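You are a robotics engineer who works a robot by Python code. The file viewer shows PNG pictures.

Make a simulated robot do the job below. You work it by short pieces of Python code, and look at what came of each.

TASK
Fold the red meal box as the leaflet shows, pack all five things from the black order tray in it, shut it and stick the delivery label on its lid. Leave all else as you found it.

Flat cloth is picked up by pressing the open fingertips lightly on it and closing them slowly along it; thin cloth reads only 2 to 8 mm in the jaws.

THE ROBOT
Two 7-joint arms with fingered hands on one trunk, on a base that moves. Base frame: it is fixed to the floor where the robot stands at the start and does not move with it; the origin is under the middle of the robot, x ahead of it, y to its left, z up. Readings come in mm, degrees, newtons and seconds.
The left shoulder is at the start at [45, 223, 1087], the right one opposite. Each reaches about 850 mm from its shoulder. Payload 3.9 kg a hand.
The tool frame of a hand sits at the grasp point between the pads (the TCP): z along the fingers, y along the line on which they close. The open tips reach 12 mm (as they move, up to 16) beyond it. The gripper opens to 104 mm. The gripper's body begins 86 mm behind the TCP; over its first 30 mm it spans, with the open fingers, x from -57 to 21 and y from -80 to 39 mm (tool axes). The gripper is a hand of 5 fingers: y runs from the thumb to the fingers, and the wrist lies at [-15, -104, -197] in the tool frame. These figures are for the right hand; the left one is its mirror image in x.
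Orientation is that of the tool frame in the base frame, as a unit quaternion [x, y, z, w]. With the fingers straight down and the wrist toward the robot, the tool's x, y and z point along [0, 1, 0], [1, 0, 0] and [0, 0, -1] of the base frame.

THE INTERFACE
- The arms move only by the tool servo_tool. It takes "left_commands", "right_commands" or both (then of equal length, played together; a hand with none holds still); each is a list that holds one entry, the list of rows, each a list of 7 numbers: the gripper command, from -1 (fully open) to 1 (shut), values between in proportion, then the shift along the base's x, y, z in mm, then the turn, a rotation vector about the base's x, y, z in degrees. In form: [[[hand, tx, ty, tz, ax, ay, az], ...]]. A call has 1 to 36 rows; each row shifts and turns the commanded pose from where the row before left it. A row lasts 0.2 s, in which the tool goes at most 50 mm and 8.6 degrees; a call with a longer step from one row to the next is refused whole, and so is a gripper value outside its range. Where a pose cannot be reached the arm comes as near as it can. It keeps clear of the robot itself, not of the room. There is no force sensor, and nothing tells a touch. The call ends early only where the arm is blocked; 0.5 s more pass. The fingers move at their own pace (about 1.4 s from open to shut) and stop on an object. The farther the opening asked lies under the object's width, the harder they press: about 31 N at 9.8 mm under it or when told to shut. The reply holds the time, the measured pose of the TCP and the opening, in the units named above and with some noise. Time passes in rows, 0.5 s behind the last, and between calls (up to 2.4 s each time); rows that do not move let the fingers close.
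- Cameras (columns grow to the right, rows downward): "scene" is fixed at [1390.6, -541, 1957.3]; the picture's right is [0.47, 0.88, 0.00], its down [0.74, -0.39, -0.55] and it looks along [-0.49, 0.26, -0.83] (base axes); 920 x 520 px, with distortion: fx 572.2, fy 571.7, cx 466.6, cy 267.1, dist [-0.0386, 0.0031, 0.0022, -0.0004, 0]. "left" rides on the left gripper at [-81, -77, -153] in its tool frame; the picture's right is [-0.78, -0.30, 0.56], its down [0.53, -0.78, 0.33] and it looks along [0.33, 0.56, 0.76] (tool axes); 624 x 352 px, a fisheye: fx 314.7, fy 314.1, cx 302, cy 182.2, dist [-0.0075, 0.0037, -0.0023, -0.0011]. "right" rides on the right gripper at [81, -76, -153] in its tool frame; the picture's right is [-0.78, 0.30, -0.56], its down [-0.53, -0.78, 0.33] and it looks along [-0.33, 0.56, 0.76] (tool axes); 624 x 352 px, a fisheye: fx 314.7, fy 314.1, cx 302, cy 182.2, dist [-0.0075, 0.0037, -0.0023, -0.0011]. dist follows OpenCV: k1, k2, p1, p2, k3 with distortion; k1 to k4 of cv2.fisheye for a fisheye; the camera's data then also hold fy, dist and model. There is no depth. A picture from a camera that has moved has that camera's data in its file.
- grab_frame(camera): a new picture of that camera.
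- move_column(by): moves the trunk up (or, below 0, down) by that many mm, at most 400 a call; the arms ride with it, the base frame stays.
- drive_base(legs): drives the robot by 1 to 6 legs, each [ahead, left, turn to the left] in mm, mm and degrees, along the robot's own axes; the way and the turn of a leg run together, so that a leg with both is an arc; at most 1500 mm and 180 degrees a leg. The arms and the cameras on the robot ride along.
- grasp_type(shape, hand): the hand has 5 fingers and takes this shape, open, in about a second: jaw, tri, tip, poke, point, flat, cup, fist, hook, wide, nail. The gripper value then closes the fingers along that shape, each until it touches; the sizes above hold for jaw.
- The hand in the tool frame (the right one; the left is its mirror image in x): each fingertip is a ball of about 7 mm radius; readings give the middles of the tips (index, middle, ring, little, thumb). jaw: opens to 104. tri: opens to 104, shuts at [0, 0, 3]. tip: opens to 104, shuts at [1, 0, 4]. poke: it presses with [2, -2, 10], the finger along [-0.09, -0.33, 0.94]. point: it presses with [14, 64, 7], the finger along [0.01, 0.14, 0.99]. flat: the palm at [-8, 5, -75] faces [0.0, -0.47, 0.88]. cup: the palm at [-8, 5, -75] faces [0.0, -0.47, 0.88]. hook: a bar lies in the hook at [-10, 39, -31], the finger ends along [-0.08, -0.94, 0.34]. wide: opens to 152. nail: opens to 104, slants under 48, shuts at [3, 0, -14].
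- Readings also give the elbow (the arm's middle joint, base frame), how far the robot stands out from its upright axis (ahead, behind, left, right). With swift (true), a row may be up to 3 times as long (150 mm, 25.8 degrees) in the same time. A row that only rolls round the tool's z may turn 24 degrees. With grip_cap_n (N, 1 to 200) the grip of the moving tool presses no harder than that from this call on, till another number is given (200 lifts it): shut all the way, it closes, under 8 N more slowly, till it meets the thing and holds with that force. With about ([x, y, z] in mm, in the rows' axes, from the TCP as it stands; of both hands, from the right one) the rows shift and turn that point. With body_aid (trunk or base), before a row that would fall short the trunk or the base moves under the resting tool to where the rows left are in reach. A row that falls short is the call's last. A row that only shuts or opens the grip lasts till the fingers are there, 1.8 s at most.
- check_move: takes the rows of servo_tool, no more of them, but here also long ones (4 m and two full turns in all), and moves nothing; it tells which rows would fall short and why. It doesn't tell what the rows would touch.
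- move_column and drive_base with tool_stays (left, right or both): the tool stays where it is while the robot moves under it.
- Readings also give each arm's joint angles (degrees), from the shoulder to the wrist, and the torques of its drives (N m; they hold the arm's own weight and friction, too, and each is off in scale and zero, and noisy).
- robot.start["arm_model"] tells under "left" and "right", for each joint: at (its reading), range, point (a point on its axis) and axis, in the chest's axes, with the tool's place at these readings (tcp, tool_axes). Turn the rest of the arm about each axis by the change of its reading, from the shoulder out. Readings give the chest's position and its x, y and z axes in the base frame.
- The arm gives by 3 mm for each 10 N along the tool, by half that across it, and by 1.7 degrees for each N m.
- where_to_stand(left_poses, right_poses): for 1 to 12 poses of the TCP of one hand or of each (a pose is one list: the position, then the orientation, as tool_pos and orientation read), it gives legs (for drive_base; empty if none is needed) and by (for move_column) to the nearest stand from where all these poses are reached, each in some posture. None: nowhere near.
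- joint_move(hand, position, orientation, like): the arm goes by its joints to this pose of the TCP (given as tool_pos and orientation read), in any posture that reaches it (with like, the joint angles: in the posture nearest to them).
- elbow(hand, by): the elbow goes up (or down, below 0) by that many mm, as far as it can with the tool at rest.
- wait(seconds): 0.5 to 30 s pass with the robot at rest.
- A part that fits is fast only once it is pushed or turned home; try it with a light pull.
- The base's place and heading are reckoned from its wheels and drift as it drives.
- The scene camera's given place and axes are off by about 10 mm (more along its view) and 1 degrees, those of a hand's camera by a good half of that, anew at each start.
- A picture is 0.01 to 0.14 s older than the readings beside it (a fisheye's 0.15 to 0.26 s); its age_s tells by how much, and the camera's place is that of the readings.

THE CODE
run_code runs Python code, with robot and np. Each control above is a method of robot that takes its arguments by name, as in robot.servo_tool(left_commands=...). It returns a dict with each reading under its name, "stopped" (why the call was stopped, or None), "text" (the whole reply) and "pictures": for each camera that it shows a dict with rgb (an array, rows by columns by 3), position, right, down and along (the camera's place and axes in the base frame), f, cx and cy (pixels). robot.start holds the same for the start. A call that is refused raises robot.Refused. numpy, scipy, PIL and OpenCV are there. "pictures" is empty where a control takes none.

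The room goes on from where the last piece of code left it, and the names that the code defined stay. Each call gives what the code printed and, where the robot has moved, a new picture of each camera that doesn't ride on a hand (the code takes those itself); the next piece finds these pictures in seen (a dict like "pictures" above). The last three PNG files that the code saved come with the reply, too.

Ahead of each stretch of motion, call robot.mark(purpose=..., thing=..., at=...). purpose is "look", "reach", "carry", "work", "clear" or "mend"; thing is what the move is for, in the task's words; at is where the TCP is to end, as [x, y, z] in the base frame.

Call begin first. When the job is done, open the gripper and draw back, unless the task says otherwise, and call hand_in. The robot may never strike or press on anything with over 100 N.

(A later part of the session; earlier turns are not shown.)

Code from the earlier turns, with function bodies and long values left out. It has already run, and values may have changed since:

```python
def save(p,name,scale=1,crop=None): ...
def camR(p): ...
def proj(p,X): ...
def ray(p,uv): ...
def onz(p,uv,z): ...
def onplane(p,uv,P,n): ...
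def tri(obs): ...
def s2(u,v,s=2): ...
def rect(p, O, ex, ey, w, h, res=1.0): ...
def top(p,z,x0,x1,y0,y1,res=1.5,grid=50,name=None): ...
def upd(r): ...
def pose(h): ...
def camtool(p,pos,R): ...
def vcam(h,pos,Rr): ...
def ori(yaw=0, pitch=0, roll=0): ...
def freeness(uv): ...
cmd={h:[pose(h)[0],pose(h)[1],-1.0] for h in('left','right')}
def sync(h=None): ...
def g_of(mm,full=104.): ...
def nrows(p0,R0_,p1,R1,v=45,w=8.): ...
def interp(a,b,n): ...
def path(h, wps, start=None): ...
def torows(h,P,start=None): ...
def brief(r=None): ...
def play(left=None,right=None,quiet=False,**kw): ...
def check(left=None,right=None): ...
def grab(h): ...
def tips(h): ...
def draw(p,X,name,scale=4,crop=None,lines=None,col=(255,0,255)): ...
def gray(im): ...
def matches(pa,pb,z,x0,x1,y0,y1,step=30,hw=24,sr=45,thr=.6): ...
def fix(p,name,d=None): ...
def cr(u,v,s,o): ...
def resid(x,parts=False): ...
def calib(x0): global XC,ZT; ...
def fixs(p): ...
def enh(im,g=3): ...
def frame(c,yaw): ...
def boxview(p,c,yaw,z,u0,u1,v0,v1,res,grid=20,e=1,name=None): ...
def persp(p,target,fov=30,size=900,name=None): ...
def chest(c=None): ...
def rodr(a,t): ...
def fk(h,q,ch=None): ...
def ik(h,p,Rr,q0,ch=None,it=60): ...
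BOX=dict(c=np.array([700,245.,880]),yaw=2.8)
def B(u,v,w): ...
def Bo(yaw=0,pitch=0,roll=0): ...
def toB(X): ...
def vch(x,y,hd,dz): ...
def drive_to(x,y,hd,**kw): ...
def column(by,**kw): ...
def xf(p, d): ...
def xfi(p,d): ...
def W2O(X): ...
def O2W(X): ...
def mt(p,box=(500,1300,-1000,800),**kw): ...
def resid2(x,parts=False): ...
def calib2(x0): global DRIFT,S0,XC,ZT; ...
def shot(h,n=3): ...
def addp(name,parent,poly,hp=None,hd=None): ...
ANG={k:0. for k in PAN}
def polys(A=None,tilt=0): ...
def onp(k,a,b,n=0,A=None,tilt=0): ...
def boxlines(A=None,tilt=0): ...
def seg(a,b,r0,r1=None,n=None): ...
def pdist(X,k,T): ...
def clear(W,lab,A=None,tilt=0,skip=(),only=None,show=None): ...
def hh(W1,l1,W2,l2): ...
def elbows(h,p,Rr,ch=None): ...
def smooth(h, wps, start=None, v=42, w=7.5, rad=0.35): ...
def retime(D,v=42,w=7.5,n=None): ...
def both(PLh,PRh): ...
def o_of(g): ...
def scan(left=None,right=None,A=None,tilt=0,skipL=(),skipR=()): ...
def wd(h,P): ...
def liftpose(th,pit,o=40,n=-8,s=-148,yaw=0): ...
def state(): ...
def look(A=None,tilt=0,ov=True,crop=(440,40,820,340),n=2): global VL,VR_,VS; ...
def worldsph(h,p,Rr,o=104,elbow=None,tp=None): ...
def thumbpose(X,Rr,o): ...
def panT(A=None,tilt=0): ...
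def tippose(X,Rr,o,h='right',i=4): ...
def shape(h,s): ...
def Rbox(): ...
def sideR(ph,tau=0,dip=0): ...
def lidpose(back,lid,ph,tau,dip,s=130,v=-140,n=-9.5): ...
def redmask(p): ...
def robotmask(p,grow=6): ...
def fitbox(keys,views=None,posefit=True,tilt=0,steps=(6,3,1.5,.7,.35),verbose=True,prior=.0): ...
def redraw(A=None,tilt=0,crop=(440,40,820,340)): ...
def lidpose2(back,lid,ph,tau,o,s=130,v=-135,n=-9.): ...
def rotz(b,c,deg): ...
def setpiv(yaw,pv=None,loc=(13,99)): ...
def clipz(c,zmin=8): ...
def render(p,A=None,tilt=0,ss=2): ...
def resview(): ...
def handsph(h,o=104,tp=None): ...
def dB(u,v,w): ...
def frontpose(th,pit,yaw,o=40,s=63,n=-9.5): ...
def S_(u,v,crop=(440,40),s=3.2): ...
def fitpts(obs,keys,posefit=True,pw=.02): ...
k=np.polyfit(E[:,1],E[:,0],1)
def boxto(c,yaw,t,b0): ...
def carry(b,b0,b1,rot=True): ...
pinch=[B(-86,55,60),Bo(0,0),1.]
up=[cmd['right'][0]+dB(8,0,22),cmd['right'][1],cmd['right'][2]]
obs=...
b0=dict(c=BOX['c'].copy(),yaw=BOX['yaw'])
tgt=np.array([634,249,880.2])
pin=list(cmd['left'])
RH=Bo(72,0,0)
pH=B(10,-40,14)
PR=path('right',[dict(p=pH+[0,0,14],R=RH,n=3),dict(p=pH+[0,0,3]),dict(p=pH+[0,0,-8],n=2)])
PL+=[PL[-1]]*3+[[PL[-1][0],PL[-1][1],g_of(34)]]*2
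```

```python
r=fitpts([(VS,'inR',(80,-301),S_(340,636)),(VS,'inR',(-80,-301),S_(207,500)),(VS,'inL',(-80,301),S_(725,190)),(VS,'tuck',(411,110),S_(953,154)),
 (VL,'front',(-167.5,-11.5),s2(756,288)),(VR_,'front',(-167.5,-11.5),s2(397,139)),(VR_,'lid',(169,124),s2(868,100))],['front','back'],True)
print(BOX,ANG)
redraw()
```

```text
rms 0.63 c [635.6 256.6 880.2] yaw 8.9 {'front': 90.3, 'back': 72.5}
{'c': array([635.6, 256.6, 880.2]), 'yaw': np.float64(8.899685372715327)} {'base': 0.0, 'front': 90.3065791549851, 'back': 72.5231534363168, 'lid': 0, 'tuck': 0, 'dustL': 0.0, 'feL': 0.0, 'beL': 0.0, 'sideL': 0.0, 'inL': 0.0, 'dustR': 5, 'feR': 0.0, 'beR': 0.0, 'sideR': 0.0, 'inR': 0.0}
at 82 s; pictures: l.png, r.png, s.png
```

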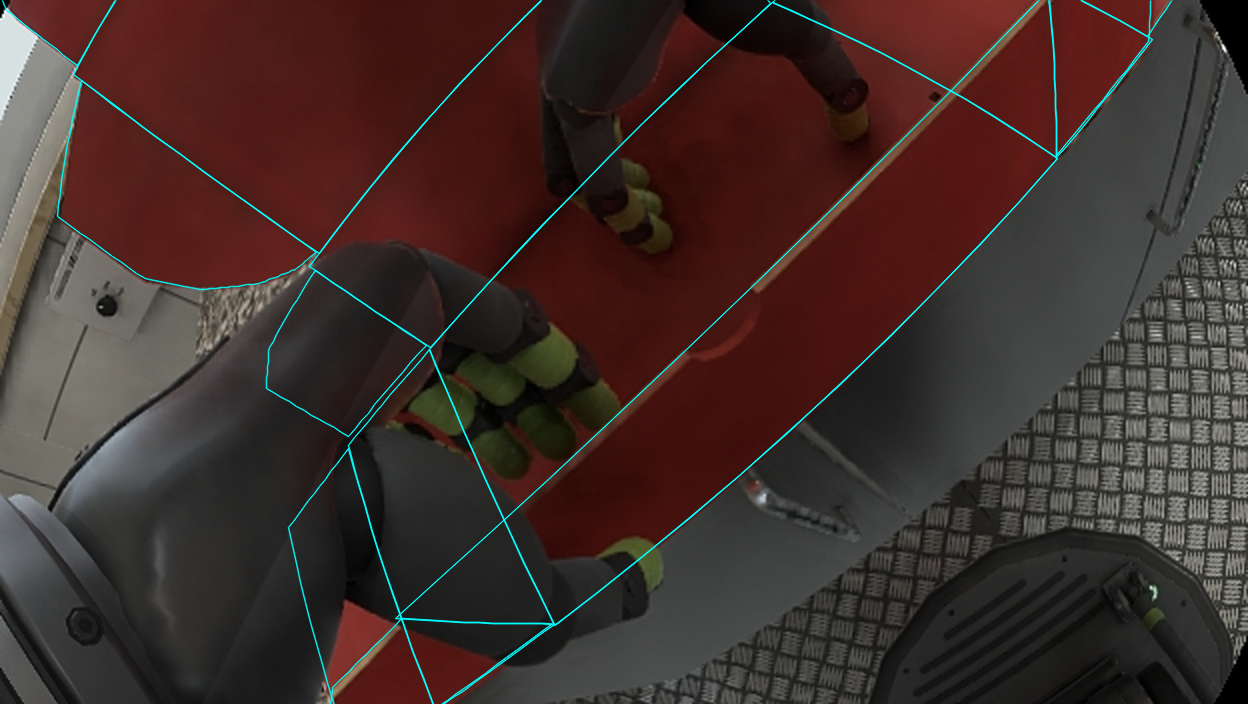

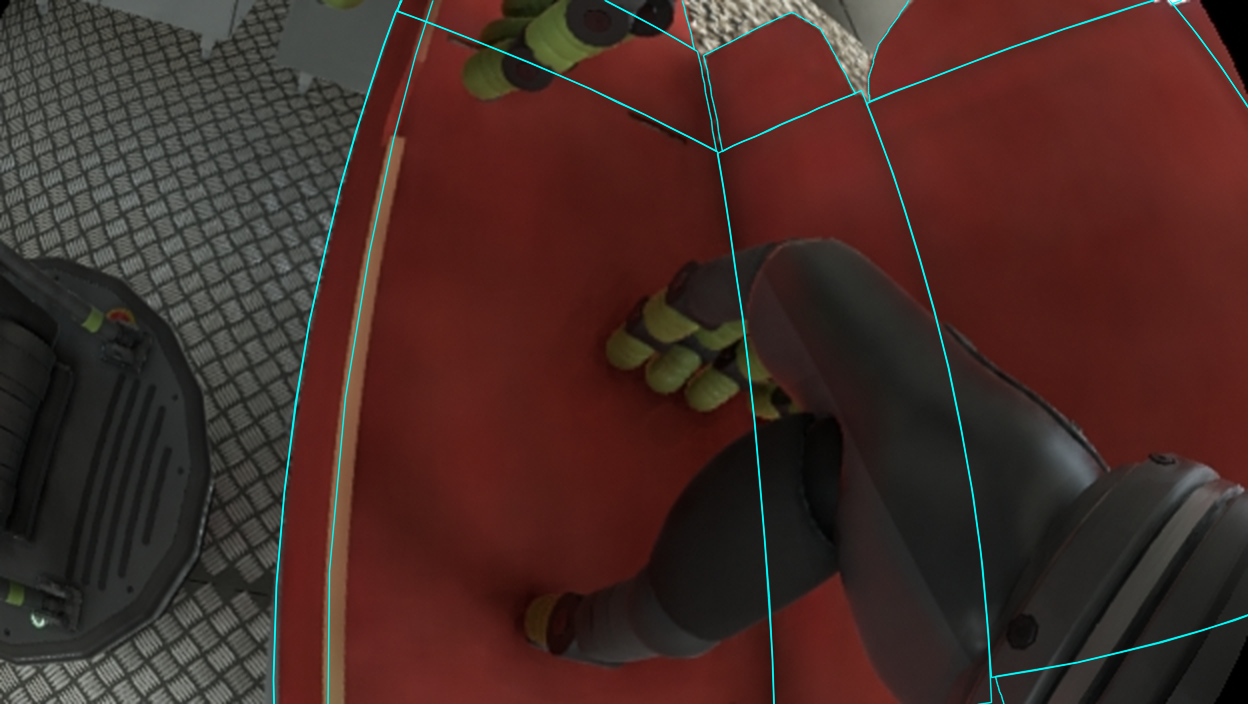

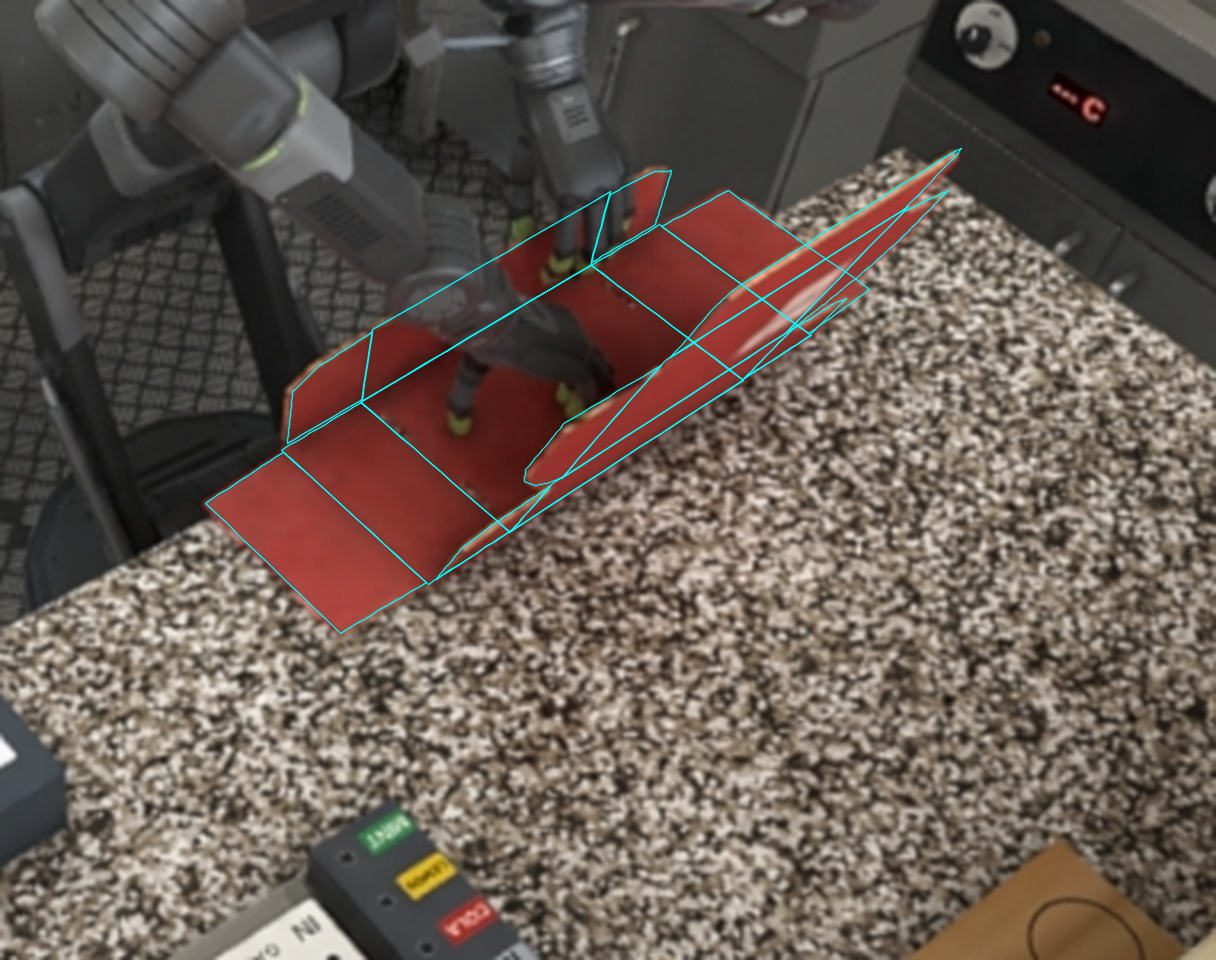

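```python
print(toB(pose('left')[0]),toB(cmd['left'][0]),o_of(cmd['left'][2]), toB(pose('right')[0]))
def earF(h,th,r=58,w=47,o=30,k=100/135):
    s=1 if h=='left' else -1; t=np.radians(th)
    X=B(-86.5+r*np.sin(t)-8.5*np.cos(t), s*(132+r*np.cos(t)+8.5*np.sin(t)), w)
    Rr=Bo(-s*th*k); return [tippose(X,Rr,o,h,4),Rr,g_of(o)]
a0=earF('left',0); a0[0]=a0[0]+dB(-8,0,0)
D=[cmd['left']]+interp(cmd['left'],[B(-87,110,55),Bo(0),g_of(30)],5)
D+=interp(D[-1],[a0[0]+dB(0,-12,0),a0[1],a0[2]],5)
ths=list(np.linspace(0,135,28)); D+=[earF('left',t) for t in ths]
PL=retime(D,v=32,w=7.5)
print(len(PL)); 
def angF(b,h='left'):
    X=toB(b[0]+b[1].apply([0,-8-o_of(b[2])/2,3])); s=1 if h=='left' else -1
    d=np.array([X[0]+86.5,s*X[1]-132]); 
    if d[1]<0 and d[0]<0: return 0
    return max(0,np.degrees(np.arctan2(d[0],d[1])+np.arcsin(min(1,8.5/np.linalg.norm(d)))))
AL=[{'feL':angF(b)} for b in PL]
scan(left=PL,A=AL,skipL=[('thumb','feL')])
print(wd('left',PL)); print(check(left=PL))
print(set(handsph('left',30)[1]))
```

```text
[-85.   58.4  60.5] [-84.4  56.5  60. ] 34.0 [  4.  -46.2  14.5]
18
0 l [-86, 88, 57] (14.6, 'tip0', 'front') tab 50 hh (80.8, 'f0', 'f0')
1 l [-86, 119, 54] (14.1, 'tip0', 'front') tab 48 hh (106.8, 'f0', 'f0')
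2 l [-83, 150, 52] (11.7, 'tip4', 'feL') tab 46 hh (131.5, 'f0', 'f0')
3 l [-78, 180, 50] (7.2, 'tip4', 'feL') tab 43 hh (157.5, 'f0', 'f0')
4 l [-66, 189, 50] (0.7, 'tip4', 'feL') tab 40 hh (158.8, 'f0', 'f0')
5 l [-56, 185, 50] (0.7, 'tip4', 'feL') tab 40 hh (148.5, 'f0', 'f0')
6 l [-47, 180, 50] (0.7, 'tip4', 'feL') tab 40 hh (137.3, 'f0', 'f0')
7 l [-39, 174, 50] (0.7, 'tip4', 'feL') tab 40 hh (125.4, 'f0', 'f0')
8 l [-32, 166, 50] (0.7, 'tip4', 'feL') tab 40 hh (113.0, 'f0', 'f0')
9 l [-26, 156, 50] (0.6, 'tip4', 'feL') tab 40 hh (100.3, 'f0', 'f0')
10 l [-22, 146, 50] (0.6, 'tip4', 'feL') tab 40 hh (87.8, 'f0', 'f0')
11 l [-20, 136, 50] (0.6, 'tip4', 'feL') tab 40 hh (76.0, 'f0', 'f0')
12 l [-19, 124, 50] (0.5, 'tip4', 'feL') tab 40 hh (65.6, 'f0', 'f0')
13 l [-20, 113, 50] (0.5, 'tip4', 'feL') tab 40 hh (56.4, 'f1', 'f0')
14 l [-24, 102, 50] (0.4, 'tip4', 'feL') tab 40 hh (46.9, 'f1', 'f0')
15 l [-29, 92, 50] (0.4, 'tip4', 'feL') tab 40 hh (39.1, 'f2', 'f0')
16 l [-35, 83, 50] (0.4, 'tip4', 'feL') tab 40 hh (32.0, 'f2', 'f0')
17 l [-43, 74, 50] (0.3, 'tip4', 'feL') tab 40 hh (28.3, 'f3', 'f0')
[241, 228, 217, 210, 219, 229, 241, 254, 268, 283, 297, 310, 323, 335, 346, 355, 364, 371]
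left hand would fall short: row 2, 3, 4 (row 2: joint 4 at its end (1 is at the shoulder); short by 21.0 mm and 3.0 degrees; another posture of the arm reaches the last pose; with body_aid the robot looks for a place from which the rows are in reach)
left fingertips at the last pose, as now bent (base frame): [[574.0, 301.0, 927.0], [591.0, 300.0, 927.0], [608.0, 300.0, 931.0], [622.0, 298.0, 943.0], [581.0, 349.0, 928.0]]
{np.str_('tip3'), np.str_('f1'), np.str_('tip0'), np.str_('palm'), np.str_('f0'), np.str_('tip4'), np.str_('tip1'), np.str_('f3'), np.str_('thumb'), np.str_('cam'), np.str_('tip2'), np.str_('wrist'), np.str_('f2')}
at 82 s; pictures: scene
```

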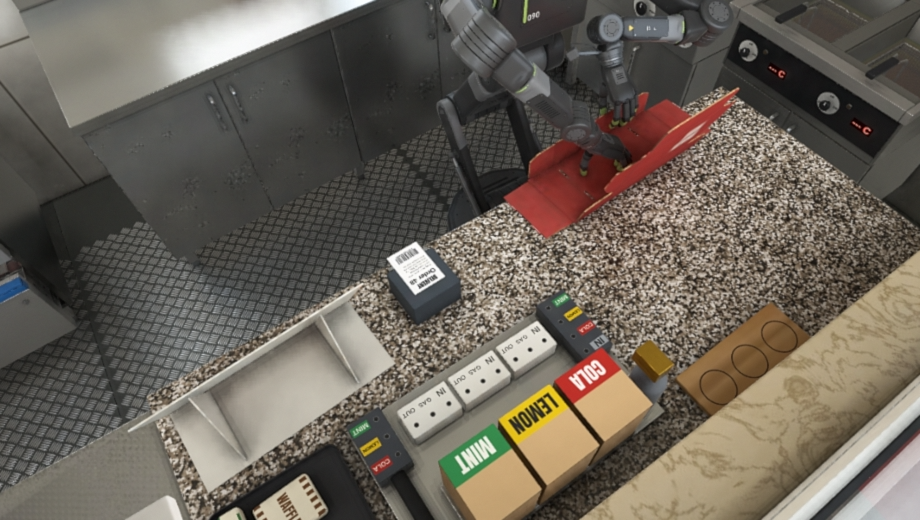

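```python
def earF(h,th,r=58,w=47,o=32,y0=20,y1=100,pit=-10):
    s=1 if h=='left' else -1; t=np.radians(th)
    X=B(-86.5+r*np.sin(t)-8.5*np.cos(t), s*(132+r*np.cos(t)+8.5*np.sin(t)), w)
    Rr=Bo(-s*(y0+(y1-y0)*th/135),pit*max(0,1-th/70)); return [tippose(X,Rr,o,h,4),Rr,g_of(o)]
a0=earF('left',0); a0[0]=a0[0]+dB(-7,0,0)
D=[cmd['left']]+interp(cmd['left'],[a0[0]+dB(-4,-80,4),a0[1],a0[2]],5)
D+=interp(D[-1],[a0[0]+dB(0,-12,0),a0[1],a0[2]],5)
ths=list(np.linspace(0,135,28)); D+=[earF('left',t) for t in ths]
PL=retime(D,v=30,w=7.5)
AL=[{'feL':angF(b)} for b in PL]
scan(left=PL,A=AL,skipL=[('thumb','feL'),('tip4','feL')])
print([round(a['feL']) for a in AL])
print(wd('left',PL)); print(check(left=PL))
```

```text
0 l [-84, 81, 54] (13.3, 'tip4', 'front') tab 44 hh (64.5, 'f0', 'f0')
1 l [-83, 106, 49] (11.5, 'tip4', 'front') tab 38 hh (76.5, 'f0', 'f0')
2 l [-81, 135, 48] (12.9, 'tip4', 'front') tab 36 hh (98.6, 'f0', 'f0')
3 l [-80, 163, 46] (17.2, 'tip0', 'feL') tab 34 hh (123.1, 'f0', 'f0')
4 l [-69, 181, 46] (25.2, 'tip0', 'feL') tab 32 hh (135.6, 'f0', 'f0')
5 l [-58, 178, 46] (27.0, 'tip0', 'feL') tab 34 hh (127.0, 'f0', 'f0')
6 l [-48, 173, 47] (28.4, 'tip0', 'feL') tab 35 hh (117.3, 'f0', 'f0')
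7 l [-39, 166, 48] (29.6, 'tip0', 'feL') tab 36 hh (106.8, 'f0', 'f0')
8 l [-32, 157, 49] (30.1, 'tip1', 'feL') tab 38 hh (96.0, 'f0', 'f0')
9 l [-26, 146, 49] (29.1, 'tip1', 'feL') tab 39 hh (85.2, 'f0', 'f0')
10 l [-22, 134, 50] (27.7, 'tip1', 'feL') tab 40 hh (74.6, 'f0', 'f0')
11 l [-21, 121, 50] (26.0, 'tip1', 'feL') tab 40 hh (63.0, 'f1', 'f0')
12 l [-23, 108, 50] (24.1, 'tip1', 'feL') tab 40 hh (51.3, 'f1', 'f0')
13 l [-27, 95, 50] (22.5, 'tip1', 'feL') tab 40 hh (41.2, 'f2', 'f0')
14 l [-34, 84, 50] (20.9, 'tip1', 'feL') tab 40 hh (32.2, 'f2', 'f0')
15 l [-44, 73, 50] (16.9, 'f0', 'front') tab 40 hh (27.2, 'f3', 'palm')
[0, 0, 0, 0, 3, 15, 27, 39, 51, 62, 74, 86, 99, 111, 123, 135]
[255, 258, 249, 243, 249, 258, 269, 281, 294, 307, 320, 334, 346, 356, 365, 371]
every row is in reach
left fingertips at the last pose, as now bent (base frame): [[574.0, 300.0, 927.0], [591.0, 299.0, 927.0], [608.0, 299.0, 931.0], [622.0, 297.0, 942.0], [581.0, 349.0, 928.0]]
at 82 s; pictures: scene
```

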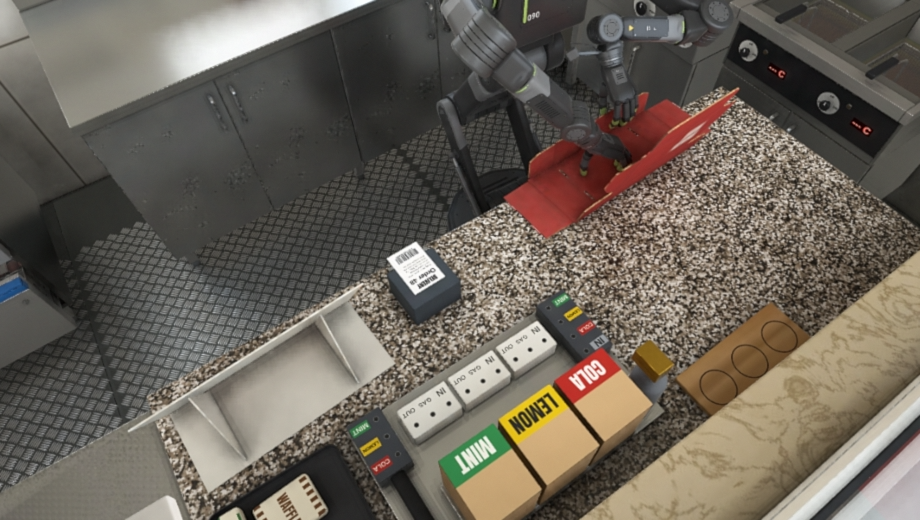

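```python
robot.mark(purpose='work',thing='left front ear of the red meal box',at=PL[-1][0].round().tolist())
play(left=PL)
look({'feL':135})
```

```text
left [580.3 324.3 930. ] err [-0.8  2.   0.1] ang [-0.  -0.2  0.3] open 31.3 jaw q [74.7, 48.0, -88.7, 116.6, 93.8, -52.3, -31.4]
right [647.4 213.  895. ] err [-0.3  2.9  8.8] ang [ 0.6 -0.4 -0.1] open 81.3 jaw q [110.9, 21.8, -143.7, 107.3, -64.9, 4.3, 162.0]
t 85.3 base [243.5, 230.7, 2.7] trunk [-339.0, 53.0] chest [214.2, 229.3, 1223.4]
at 85 s; pictures: scene, l.png, r.png, s.png
```

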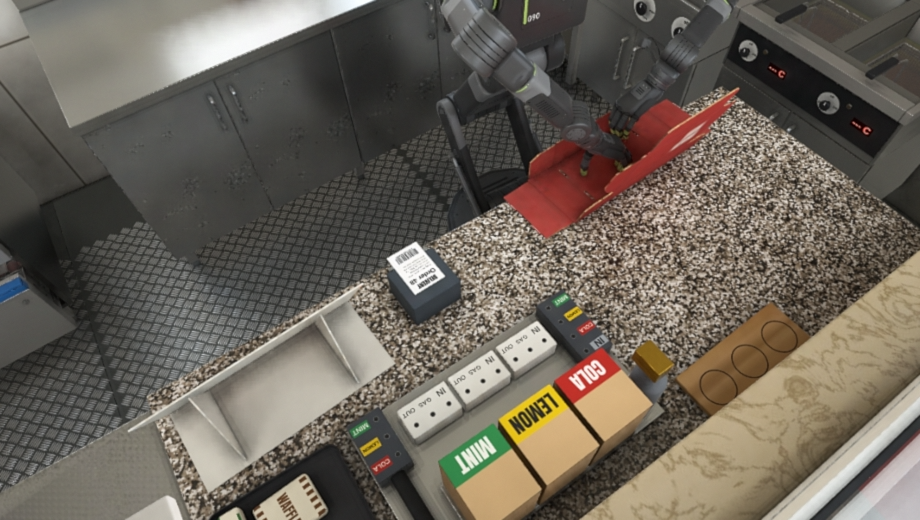

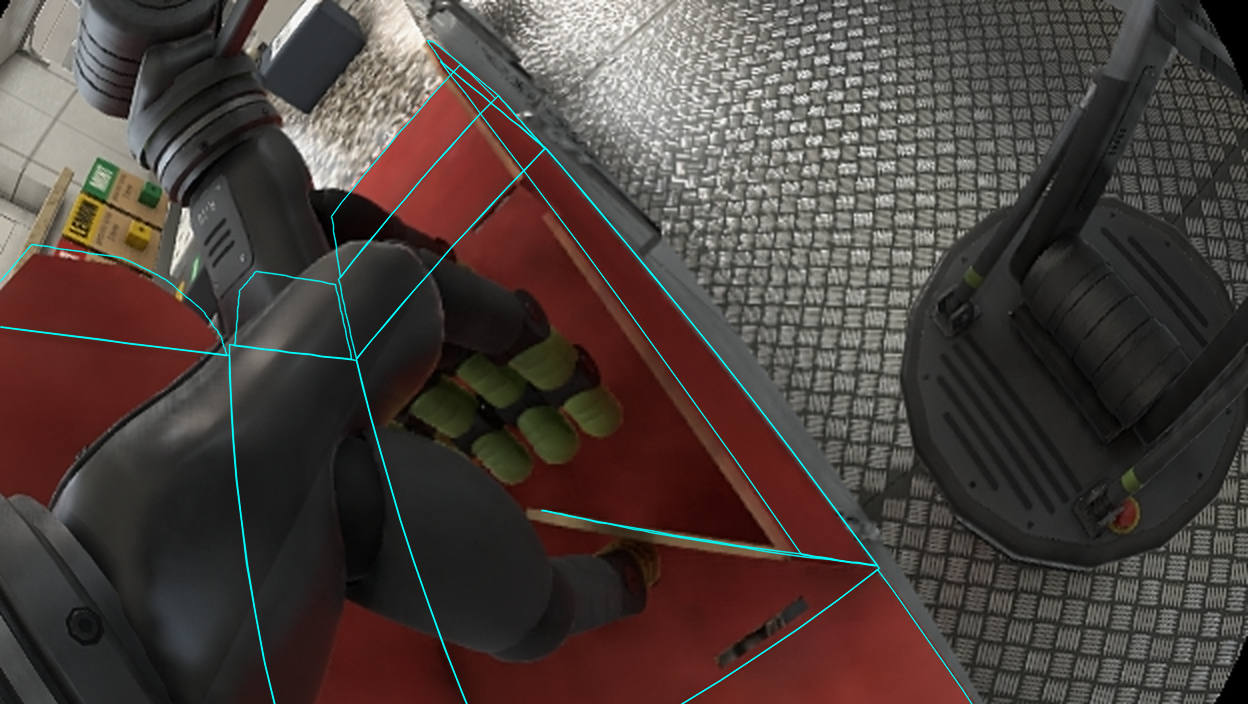

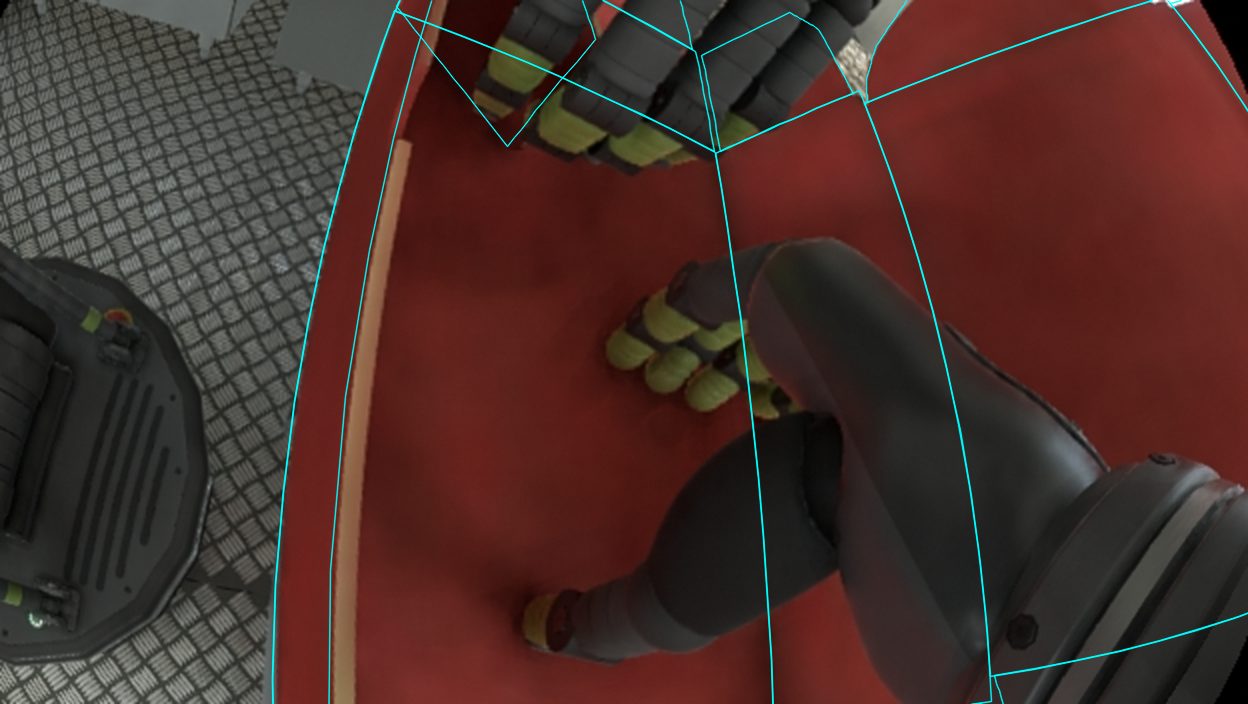

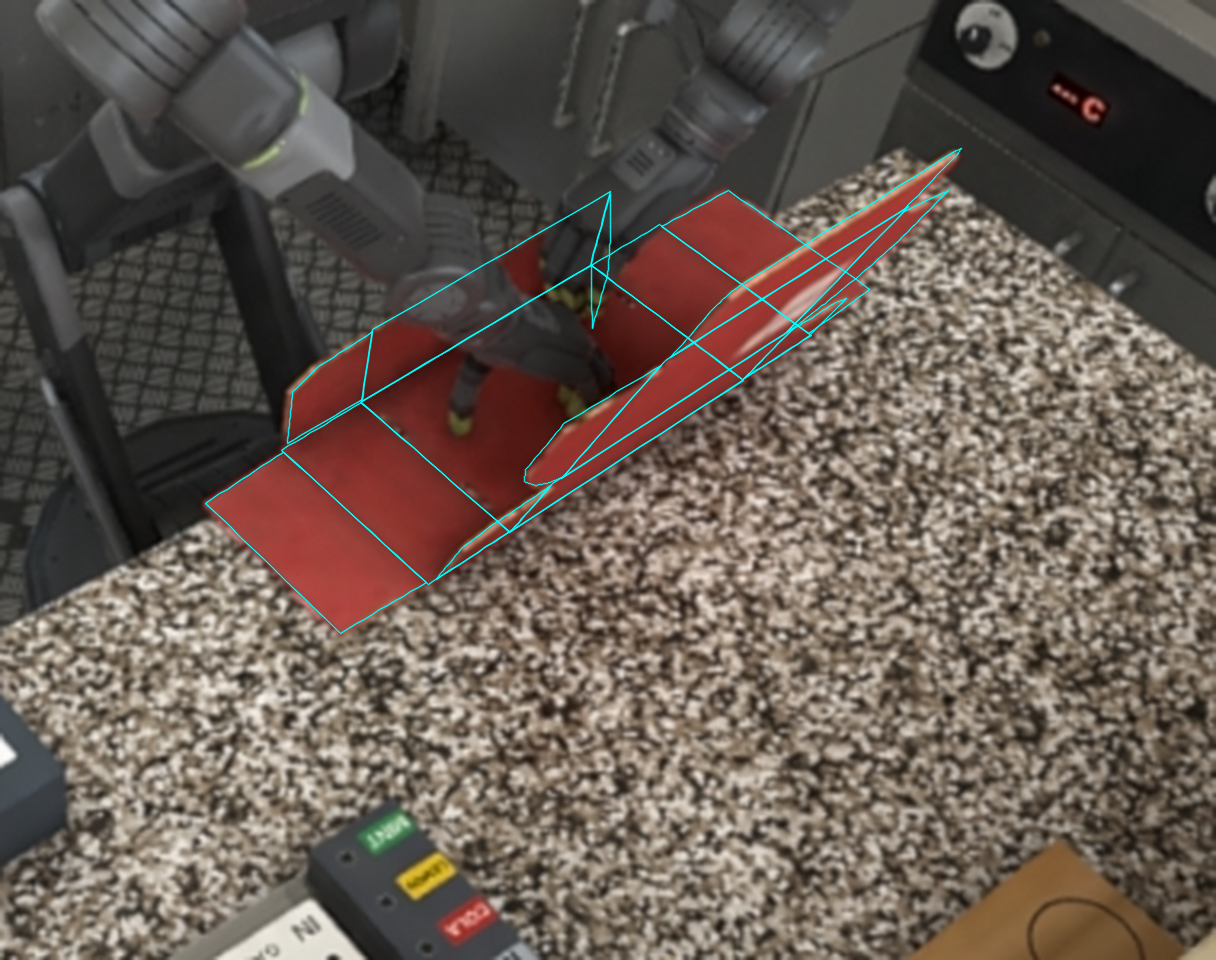

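```python
ANG['feL']=92; ANG['front']=92
def earB(h,th,r=58,hgt=44,o=40,roll=45,y0=0,y1=25,n=8.5,pit=0):
    s=1 if h=='left' else -1; k='beL' if s>0 else 'beR'
    X=onp(k,86.5+hgt,s*(132+r),-n,{k:th})
    Rr=Bo(s*(y0+(y1-y0)*th/135),pit,-s*roll); return [tippose(X,Rr,o,h,0),Rr,g_of(o)]
for kw in [dict(),dict(y0=10,y1=35),dict(roll=35,y1=25),dict(o=30,y0=5,y1=30),dict(o=30,y0=5,y1=30,roll=35),dict(o=30,y0=5,y1=45,roll=35)]:
    print(kw)
    ths=[0,20,45,70,90,110,125,135]
    P=[earB('left',t,**kw) for t in ths]
    scan(left=P,A=[{'beL':t} for t in ths],skipL=[('tip0','beL')]); print(wd('left',P))
```

```text
{}
0 l [81, 197, 39] (1.4, 'f0', 'beL') tab 14 hh (174.0, 'tip4', 'f0')
1 l [61, 194, 45] (2.6, 'f0', 'beL') tab 20 hh (167.0, 'tip4', 'f0')
2 l [39, 182, 52] (3.7, 'f0', 'beL') tab 27 hh (151.6, 'tip4', 'f0')
3 l [23, 160, 57] (4.5, 'f0', 'beL') tab 32 hh (129.7, 'tip4', 'f0')
4 l [17, 139, 59] (-7.9, 'tip4', 'feL') tab 34 hh (108.4, 'tip4', 'f0')
5 l [17, 117, 59] (0.1, 'thumb', 'feL') tab 34 hh (85.0, 'tip4', 'f0')
6 l [22, 101, 58] (4.0, 'f0', 'beL') tab 32 hh (67.0, 'tip4', 'f0')
7 l [28, 92, 56] (3.6, 'f0', 'beL') tab 31 hh (55.5, 'tip4', 'f0')
[389, 359, 323, 294, 280, 277, 281, 287]
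{'y0': 10, 'y1': 35}
0 l [80, 192, 39] (0.7, 'f0', 'beL') tab 14 hh (164.6, 'tip4', 'f0')
1 l [61, 190, 45] (2.0, 'f0', 'beL') tab 20 hh (157.5, 'tip4', 'f0')
2 l [39, 177, 52] (3.4, 'f0', 'beL') tab 27 hh (142.0, 'tip4', 'f0')
3 l [23, 156, 57] (4.5, 'f0', 'beL') tab 32 hh (120.1, 'tip4', 'f0')
4 l [17, 134, 59] (-7.1, 'thumb', 'feL') tab 34 hh (98.8, 'tip4', 'f0')
5 l [18, 112, 59] (4.9, 'f0', 'beL') tab 34 hh (75.4, 'tip4', 'f0')
6 l [23, 97, 58] (4.6, 'f0', 'beL') tab 32 hh (57.5, 'tip4', 'f0')
7 l [29, 87, 56] (4.3, 'f0', 'beL') tab 31 hh (46.2, 'tip4', 'f0')
[362, 334, 301, 276, 268, 271, 280, 288]
{'roll': 35, 'y1': 25}
0 l [81, 197, 40] (1.2, 'f0', 'beL') tab 19 hh (174.5, 'tip4', 'f0')
1 l [61, 195, 47] (2.1, 'f0', 'beL') tab 25 hh (167.5, 'tip4', 'f0')
2 l [39, 182, 54] (3.1, 'f0', 'beL') tab 32 hh (152.1, 'tip4', 'f0')
3 l [23, 161, 58] (3.7, 'f0', 'beL') tab 37 hh (130.2, 'tip4', 'f0')
4 l [17, 139, 60] (-7.4, 'tip4', 'feL') tab 39 hh (109.0, 'tip4', 'f0')
5 l [17, 117, 60] (3.6, 'f0', 'beL') tab 39 hh (85.6, 'tip4', 'f0')
6 l [22, 102, 59] (3.3, 'f0', 'beL') tab 37 hh (67.6, 'tip4', 'f0')
7 l [27, 92, 57] (2.9, 'f0', 'beL') tab 36 hh (56.1, 'tip4', 'f0')
[373, 345, 310, 284, 274, 275, 282, 290]
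{'o': 30, 'y0': 5, 'y1': 30}
0 l [85, 195, 39] (1.4, 'f0', 'beL') tab 14 hh (172.2, 'tip4', 'f0')
1 l [66, 193, 45] (2.6, 'f0', 'beL') tab 20 hh (164.8, 'tip4', 'f0')
2 l [43, 181, 52] (3.8, 'f0', 'beL') tab 27 hh (149.0, 'tip4', 'f0')
3 l [27, 160, 57] (4.6, 'f0', 'beL') tab 32 hh (126.8, 'tip4', 'f0')
4 l [21, 139, 59] (-6.0, 'thumb', 'feL') tab 34 hh (105.5, 'tip4', 'f0')
5 l [22, 117, 59] (4.0, 'thumb', 'feL') tab 33 hh (82.4, 'tip4', 'f0')
6 l [27, 101, 58] (4.1, 'f0', 'beL') tab 32 hh (65.2, 'tip4', 'f0')
7 l [32, 92, 56] (3.7, 'f0', 'beL') tab 30 hh (54.6, 'tip4', 'f0')
[380, 350, 315, 288, 276, 276, 282, 289]
{'o': 30, 'y0': 5, 'y1': 30, 'roll': 35}
0 l [85, 195, 41] (1.3, 'f0', 'beL') tab 19 hh (172.7, 'tip4', 'f0')
1 l [66, 193, 47] (2.3, 'f0', 'beL') tab 25 hh (165.3, 'tip4', 'f0')
2 l [43, 181, 54] (3.3, 'f0', 'beL') tab 32 hh (149.5, 'tip4', 'f0')
3 l [27, 160, 59] (3.9, 'f0', 'beL') tab 37 hh (127.3, 'tip4', 'f0')
4 l [21, 139, 60] (-5.3, 'thumb', 'feL') tab 39 hh (106.1, 'tip4', 'f0')
5 l [22, 117, 60] (3.8, 'f0', 'beL') tab 39 hh (83.0, 'tip4', 'f0')
6 l [27, 102, 59] (3.4, 'f0', 'beL') tab 37 hh (65.8, 'tip4', 'f0')
7 l [32, 92, 57] (3.1, 'f0', 'beL') tab 36 hh (55.1, 'tip4', 'f0')
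[366, 338, 305, 282, 273, 276, 285, 293]
{'o': 30, 'y0': 5, 'y1': 45, 'roll': 35}
0 l [85, 195, 41] (1.3, 'f0', 'beL') tab 19 hh (172.7, 'tip4', 'f0')
1 l [65, 192, 47] (2.2, 'f0', 'beL') tab 25 hh (163.6, 'tip4', 'f0')
2 l [43, 179, 54] (3.2, 'f0', 'beL') tab 32 hh (145.6, 'tip4', 'f0')
3 l [28, 157, 59] (4.0, 'f0', 'beL') tab 37 hh (121.3, 'tip4', 'f0')
4 l [22, 135, 60] (-1.5, 'thumb', 'feL') tab 39 hh (98.3, 'tip4', 'f0')
5 l [23, 112, 60] (4.4, 'f0', 'beL') tab 39 hh (73.8, 'tip4', 'f0')
6 l [29, 96, 59] (4.2, 'f0', 'beL') tab 37 hh (55.6, 'tip4', 'f0')
7 l [34, 86, 57] (4.0, 'f0', 'beL') tab 36 hh (44.7, 'tip4', 'f0')
[366, 334, 297, 274, 270, 280, 295, 308]
at 85 s; pictures: none, as the robot has not moved
```

```python
kw=dict(o=24,y0=5,y1=45,roll=35,r=50)
ths=[0,20,45,70,80,90,100,110,125,135]
P=[earB('left',t,**kw) for t in ths]
scan(left=P,A=[{'beL':t} for t in ths],skipL=[('tip0','beL'),('f0','beL')]); print(wd('left',P))
b0=earB('left',0,**{**kw,'o':40,'n':20})
e1=earF('left',112); 
wps=[dict(p=e1[0]+[0,0,22],R=Bo(-88),r=15),dict(p=B(-5,150,112),R=Bo(-62,0,-10),g=g_of(36),r=30),dict(p=b0[0]+dB(8,45,62),R=Bo(0,0,-35),g=b0[2],r=30),dict(p=b0[0],R=b0[1])]
P1=smooth('left',wps,v=40,w=8)
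scan(left=P1,A=[{'feL':120},{'feL':105},{'feL':95}]); print(wd('left',P1))
```

```text
0 l [88, 187, 41] (2.3, 'tip1', 'beL') tab 19 hh (167.0, 'tip4', 'f0')
1 l [71, 185, 46] (5.6, 'tip1', 'beL') tab 24 hh (158.7, 'tip4', 'f0')
2 l [51, 174, 52] (8.9, 'tip1', 'beL') tab 31 hh (142.5, 'tip4', 'f0')
3 l [37, 155, 56] (6.7, 'tip4', 'beL') tab 35 hh (120.7, 'tip4', 'f0')
4 l [34, 146, 57] (3.3, 'tip4', 'beL') tab 36 hh (110.7, 'tip4', 'f0')
5 l [32, 137, 58] (0.2, 'tip4', 'beL') tab 37 hh (100.4, 'tip4', 'f0')
6 l [32, 127, 58] (-1.8, 'tip4', 'beL') tab 37 hh (89.7, 'tip4', 'f0')
7 l [33, 117, 58] (-1.3, 'tip4', 'beL') tab 37 hh (79.1, 'tip4', 'f0')
8 l [37, 103, 57] (2.9, 'tip4', 'beL') tab 36 hh (64.0, 'tip4', 'f0')
9 l [42, 94, 56] (6.5, 'tip4', 'beL') tab 34 hh (54.7, 'thumb', 'f0')
[368, 338, 305, 284, 280, 279, 282, 287, 300, 311]
0 l [-33, 87, 64] (-0.2, 'tip4', 'feL') tab 54 hh (40.7, 'f2', 'palm')
1 l [-25, 102, 77] (1.0, 'tip4', 'feL') tab 67 hh (58.9, 'f1', 'palm')
2 l [-18, 118, 89] (11.4, 'tip4', 'feL') tab 78 hh (78.4, 'f1', 'f0')
3 l [-12, 133, 100] (26.8, 'tip0', 'feL') tab 89 hh (96.4, 'f0', 'f0')
4 l [-3, 147, 106] (33.8, 'tip0', 'feL') tab 95 hh (110.1, 'f0', 'f0')
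5 l [8, 159, 109] (43.9, 'tip0', 'feL') tab 98 hh (122.4, 'tip0', 'f0')
6 l [19, 169, 109] (32.2, 'f3', 'dustL') tab 97 hh (133.5, 'tip0', 'f0')
7 l [32, 179, 107] (21.2, 'f3', 'dustL') tab 94 hh (145.5, 'tip0', 'f0')
8 l [44, 188, 106] (15.2, 'f2', 'dustL') tab 92 hh (159.1, 'tip0', 'f0')
9 l [56, 198, 104] (12.1, 'f1', 'dustL') tab 89 hh (173.7, 'tip0', 'f1')
10 l [69, 208, 103] (9.6, 'f0', 'dustL') tab 86 hh (188.4, 'tip0', 'f1')
11 l [81, 217, 101] (19.4, 'f0', 'dustL') tab 82 hh (203.5, 'tip0', 'f1')
12 l [92, 223, 94] (24.2, 'tip1', 'beL') tab 74 hh (207.0, 'tip4', 'f0')
13 l [95, 210, 69] (8.3, 'tip0', 'beL') tab 47 hh (189.0, 'tip4', 'f0')
14 l [91, 187, 37] (12.0, 'tip0', 'beL') tab 16 hh (164.6, 'tip4', 'f0')
[360, 354, 352, 351, 352, 355, 359, 363, 366, 369, 372, 375, 376, 373, 372]
at 85 s; pictures: none, as the robot has not moved
```

```python
import itertools
res=[]
ths=[0,30,60,75,85,95,105,120,135]
for o,r,y1,roll,pit in itertools.product([24,32,40,55,70],[46,52,58],[25,45,65],[35,45],[0,-15,-28]):
    m=1e9;worst=None
    for t in ths:
        b=earB('left',t,o=o,r=r,y0=5,y1=y1,roll=roll,pit=pit); W,lab=worldsph('left',b[0],b[1],o)
        c=clear(W,lab,{'beL':t},skip=[('tip0','beL'),('f0','beL'),('tip1','beL'),('f1','beL')],only=['beL','feL','dustL','lid','sideL','front'])
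        if c[0]<m: m=c[0];worst=(t,c)
    res.append((m,o,r,y1,roll,pit,worst))
res.sort(reverse=True)
for x in res[:14]: print(x)
```

```text
(7.8, 24, 58, 65, 45, -28, (0, (7.8, 'tip2', 'beL')))
(7.3, 70, 58, 65, 35, -28, (0, (7.3, 'tip2', 'beL')))
(7.3, 70, 58, 45, 35, -28, (0, (7.3, 'tip2', 'beL')))
(7.3, 70, 58, 25, 35, -28, (0, (7.3, 'tip2', 'beL')))
(7.3, 55, 58, 65, 35, -28, (0, (7.3, 'tip2', 'beL')))
(7.3, 40, 58, 65, 35, -28, (0, (7.3, 'tip2', 'beL')))
(7.3, 32, 58, 65, 35, -28, (0, (7.3, 'tip2', 'beL')))
(7.3, 32, 58, 45, 35, -28, (0, (7.3, 'tip2', 'beL')))
(7.3, 32, 58, 25, 35, -28, (0, (7.3, 'tip2', 'beL')))
(7.3, 24, 58, 65, 35, -28, (0, (7.3, 'tip2', 'beL')))
(7.3, 24, 58, 45, 35, -28, (0, (7.3, 'tip2', 'beL')))
(7.3, 24, 58, 25, 35, -28, (0, (7.3, 'tip2', 'beL')))
(7.2, 40, 58, 45, 35, -28, (95, (7.2, 'tip4', 'feL')))
(7.2, 32, 52, 65, 45, -28, (85, (7.2, 'tip4', 'feL')))
at 85 s; pictures: none, as the robot has not moved
```

```python
kw=dict(o=60,y0=0,y1=25,roll=35,r=58,pit=-26)
b0=earB('left',0,**{**kw,'n':18})
wps=[dict(p=e1[0]+[0,0,22],R=Bo(-88),r=15),dict(p=B(-15,160,116),R=Bo(-58,-8,-10),g=g_of(45),r=30),dict(p=b0[0]+dB(14,50,58),R=Bo(-5,-26,-35),g=b0[2],r=25),dict(p=b0[0],R=b0[1])]
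P1=smooth('left',wps,v=42,w=8.2)
scan(left=P1,A=[{'feL':120},{'feL':105},{'feL':95}]); print(wd('left',P1))
ths=np.linspace(0,135,28); D=[P1[-1]]+[earB('left',t,**kw) for t in ths]
P2=retime(D,v=16)
tt=list(np.linspace(0,135,len(P2)+1)[1:]-3)
scan(left=P2,A=[{'beL':t} for t in tt],skipL=[('tip0','beL'),('f0','beL'),('tip1','beL'),('f1','beL'),('tip2','beL'),('f2','beL')]); print(wd('left',P2))
print(check(left=P1+P2))
```

```text
0 l [-33, 87, 64] (-0.2, 'tip4', 'feL') tab 54 hh (40.7, 'f2', 'palm')
1 l [-27, 102, 77] (1.4, 'tip4', 'feL') tab 67 hh (58.3, 'f1', 'palm')
2 l [-23, 119, 88] (13.0, 'tip4', 'feL') tab 77 hh (76.2, 'f1', 'f0')
3 l [-20, 135, 99] (22.5, 'tip0', 'feL') tab 86 hh (93.4, 'f0', 'palm')
4 l [-15, 151, 108] (27.4, 'tip0', 'feL') tab 94 hh (110.7, 'f0', 'f0')
5 l [-5, 166, 114] (39.2, 'tip0', 'feL') tab 97 hh (125.3, 'f0', 'f0')
6 l [10, 181, 114] (32.9, 'f3', 'dustL') tab 96 hh (139.3, 'f0', 'f0')
7 l [26, 195, 113] (17.3, 'f3', 'dustL') tab 92 hh (154.5, 'tip0', 'f0')
8 l [43, 209, 112] (12.4, 'f1', 'dustL') tab 88 hh (171.9, 'tip0', 'f0')
9 l [59, 222, 111] (7.0, 'f0', 'dustL') tab 84 hh (190.9, 'tip0', 'f1')
10 l [76, 236, 110] (22.9, 'f0', 'dustL') tab 79 hh (210.3, 'tip0', 'f1')
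11 l [91, 247, 106] (32.0, 'tip0', 'beL') tab 72 hh (227.6, 'tip0', 'f1')
12 l [92, 232, 80] (11.3, 'tip0', 'beL') tab 45 hh (212.9, 'tip0', 'f1')
13 l [85, 206, 50] (10.0, 'tip0', 'beL') tab 15 hh (187.5, 'tip0', 'f1')
[360, 353, 350, 348, 350, 361, 379, 400, 420, 441, 460, 478, 474, 462]
0 l [71, 206, 55] (22.6, 'tip2', 'sideL') tab 20 hh (182.7, 'tip0', 'f1')
1 l [57, 204, 59] (20.3, 'tip2', 'sideL') tab 24 hh (177.8, 'tip0', 'f1')
2 l [44, 198, 63] (23.8, 'tip2', 'sideL') tab 28 hh (170.9, 'tip0', 'f1')
3 l [33, 190, 66] (27.3, 'tip2', 'sideL') tab 31 hh (161.4, 'tip0', 'f0')
4 l [23, 180, 69] (30.2, 'tip2', 'sideL') tab 34 hh (150.4, 'tip0', 'f0')
5 l [16, 168, 71] (31.7, 'tip4', 'feL') tab 36 hh (138.4, 'tip0', 'f0')
6 l [11, 154, 73] (17.2, 'tip4', 'feL') tab 38 hh (125.6, 'tip0', 'f0')
7 l [9, 140, 73] (5.2, 'tip4', 'feL') tab 38 hh (112.7, 'tip0', 'f0')
8 l [9, 125, 73] (6.6, 'tip4', 'feL') tab 38 hh (100.1, 'tip0', 'f0')
9 l [13, 111, 72] (17.8, 'thumb', 'feL') tab 37 hh (88.9, 'tip0', 'f0')
10 l [19, 98, 70] (22.5, 'f0', 'back') tab 35 hh (78.6, 'tip4', 'f0')
[445, 425, 405, 385, 368, 353, 341, 332, 328, 327, 330]
every row is in reach
left fingertips at the last pose, as now bent (base frame): [[661.0, 358.0, 943.0], [653.0, 369.0, 933.0], [646.0, 384.0, 926.0], [643.0, 402.0, 926.0], [617.0, 349.0, 957.0]]
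at 85 s; pictures: scene
```

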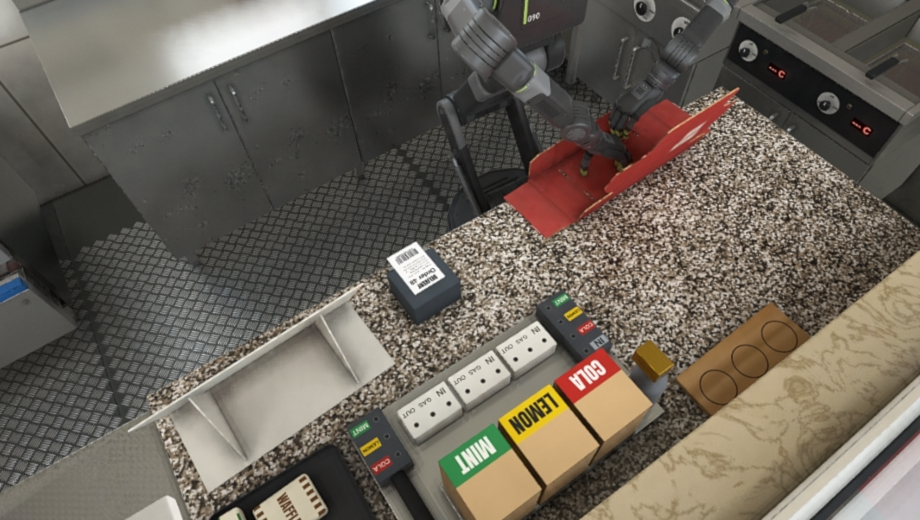

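```python
wps[1]['p']=B(-17,166,114)
P1=smooth('left',wps,v=42,w=8.2)
robot.mark(purpose='reach',thing='left back ear of the red meal box',at=P1[-1][0].round().tolist())
P2=retime([P1[-1]]+[earB('left',t,**kw) for t in ths],v=17)
play(left=P1,quiet=True)
look({'feL':92})
```

```text
at 89 s; pictures: scene, l.png, r.png, s.png
```

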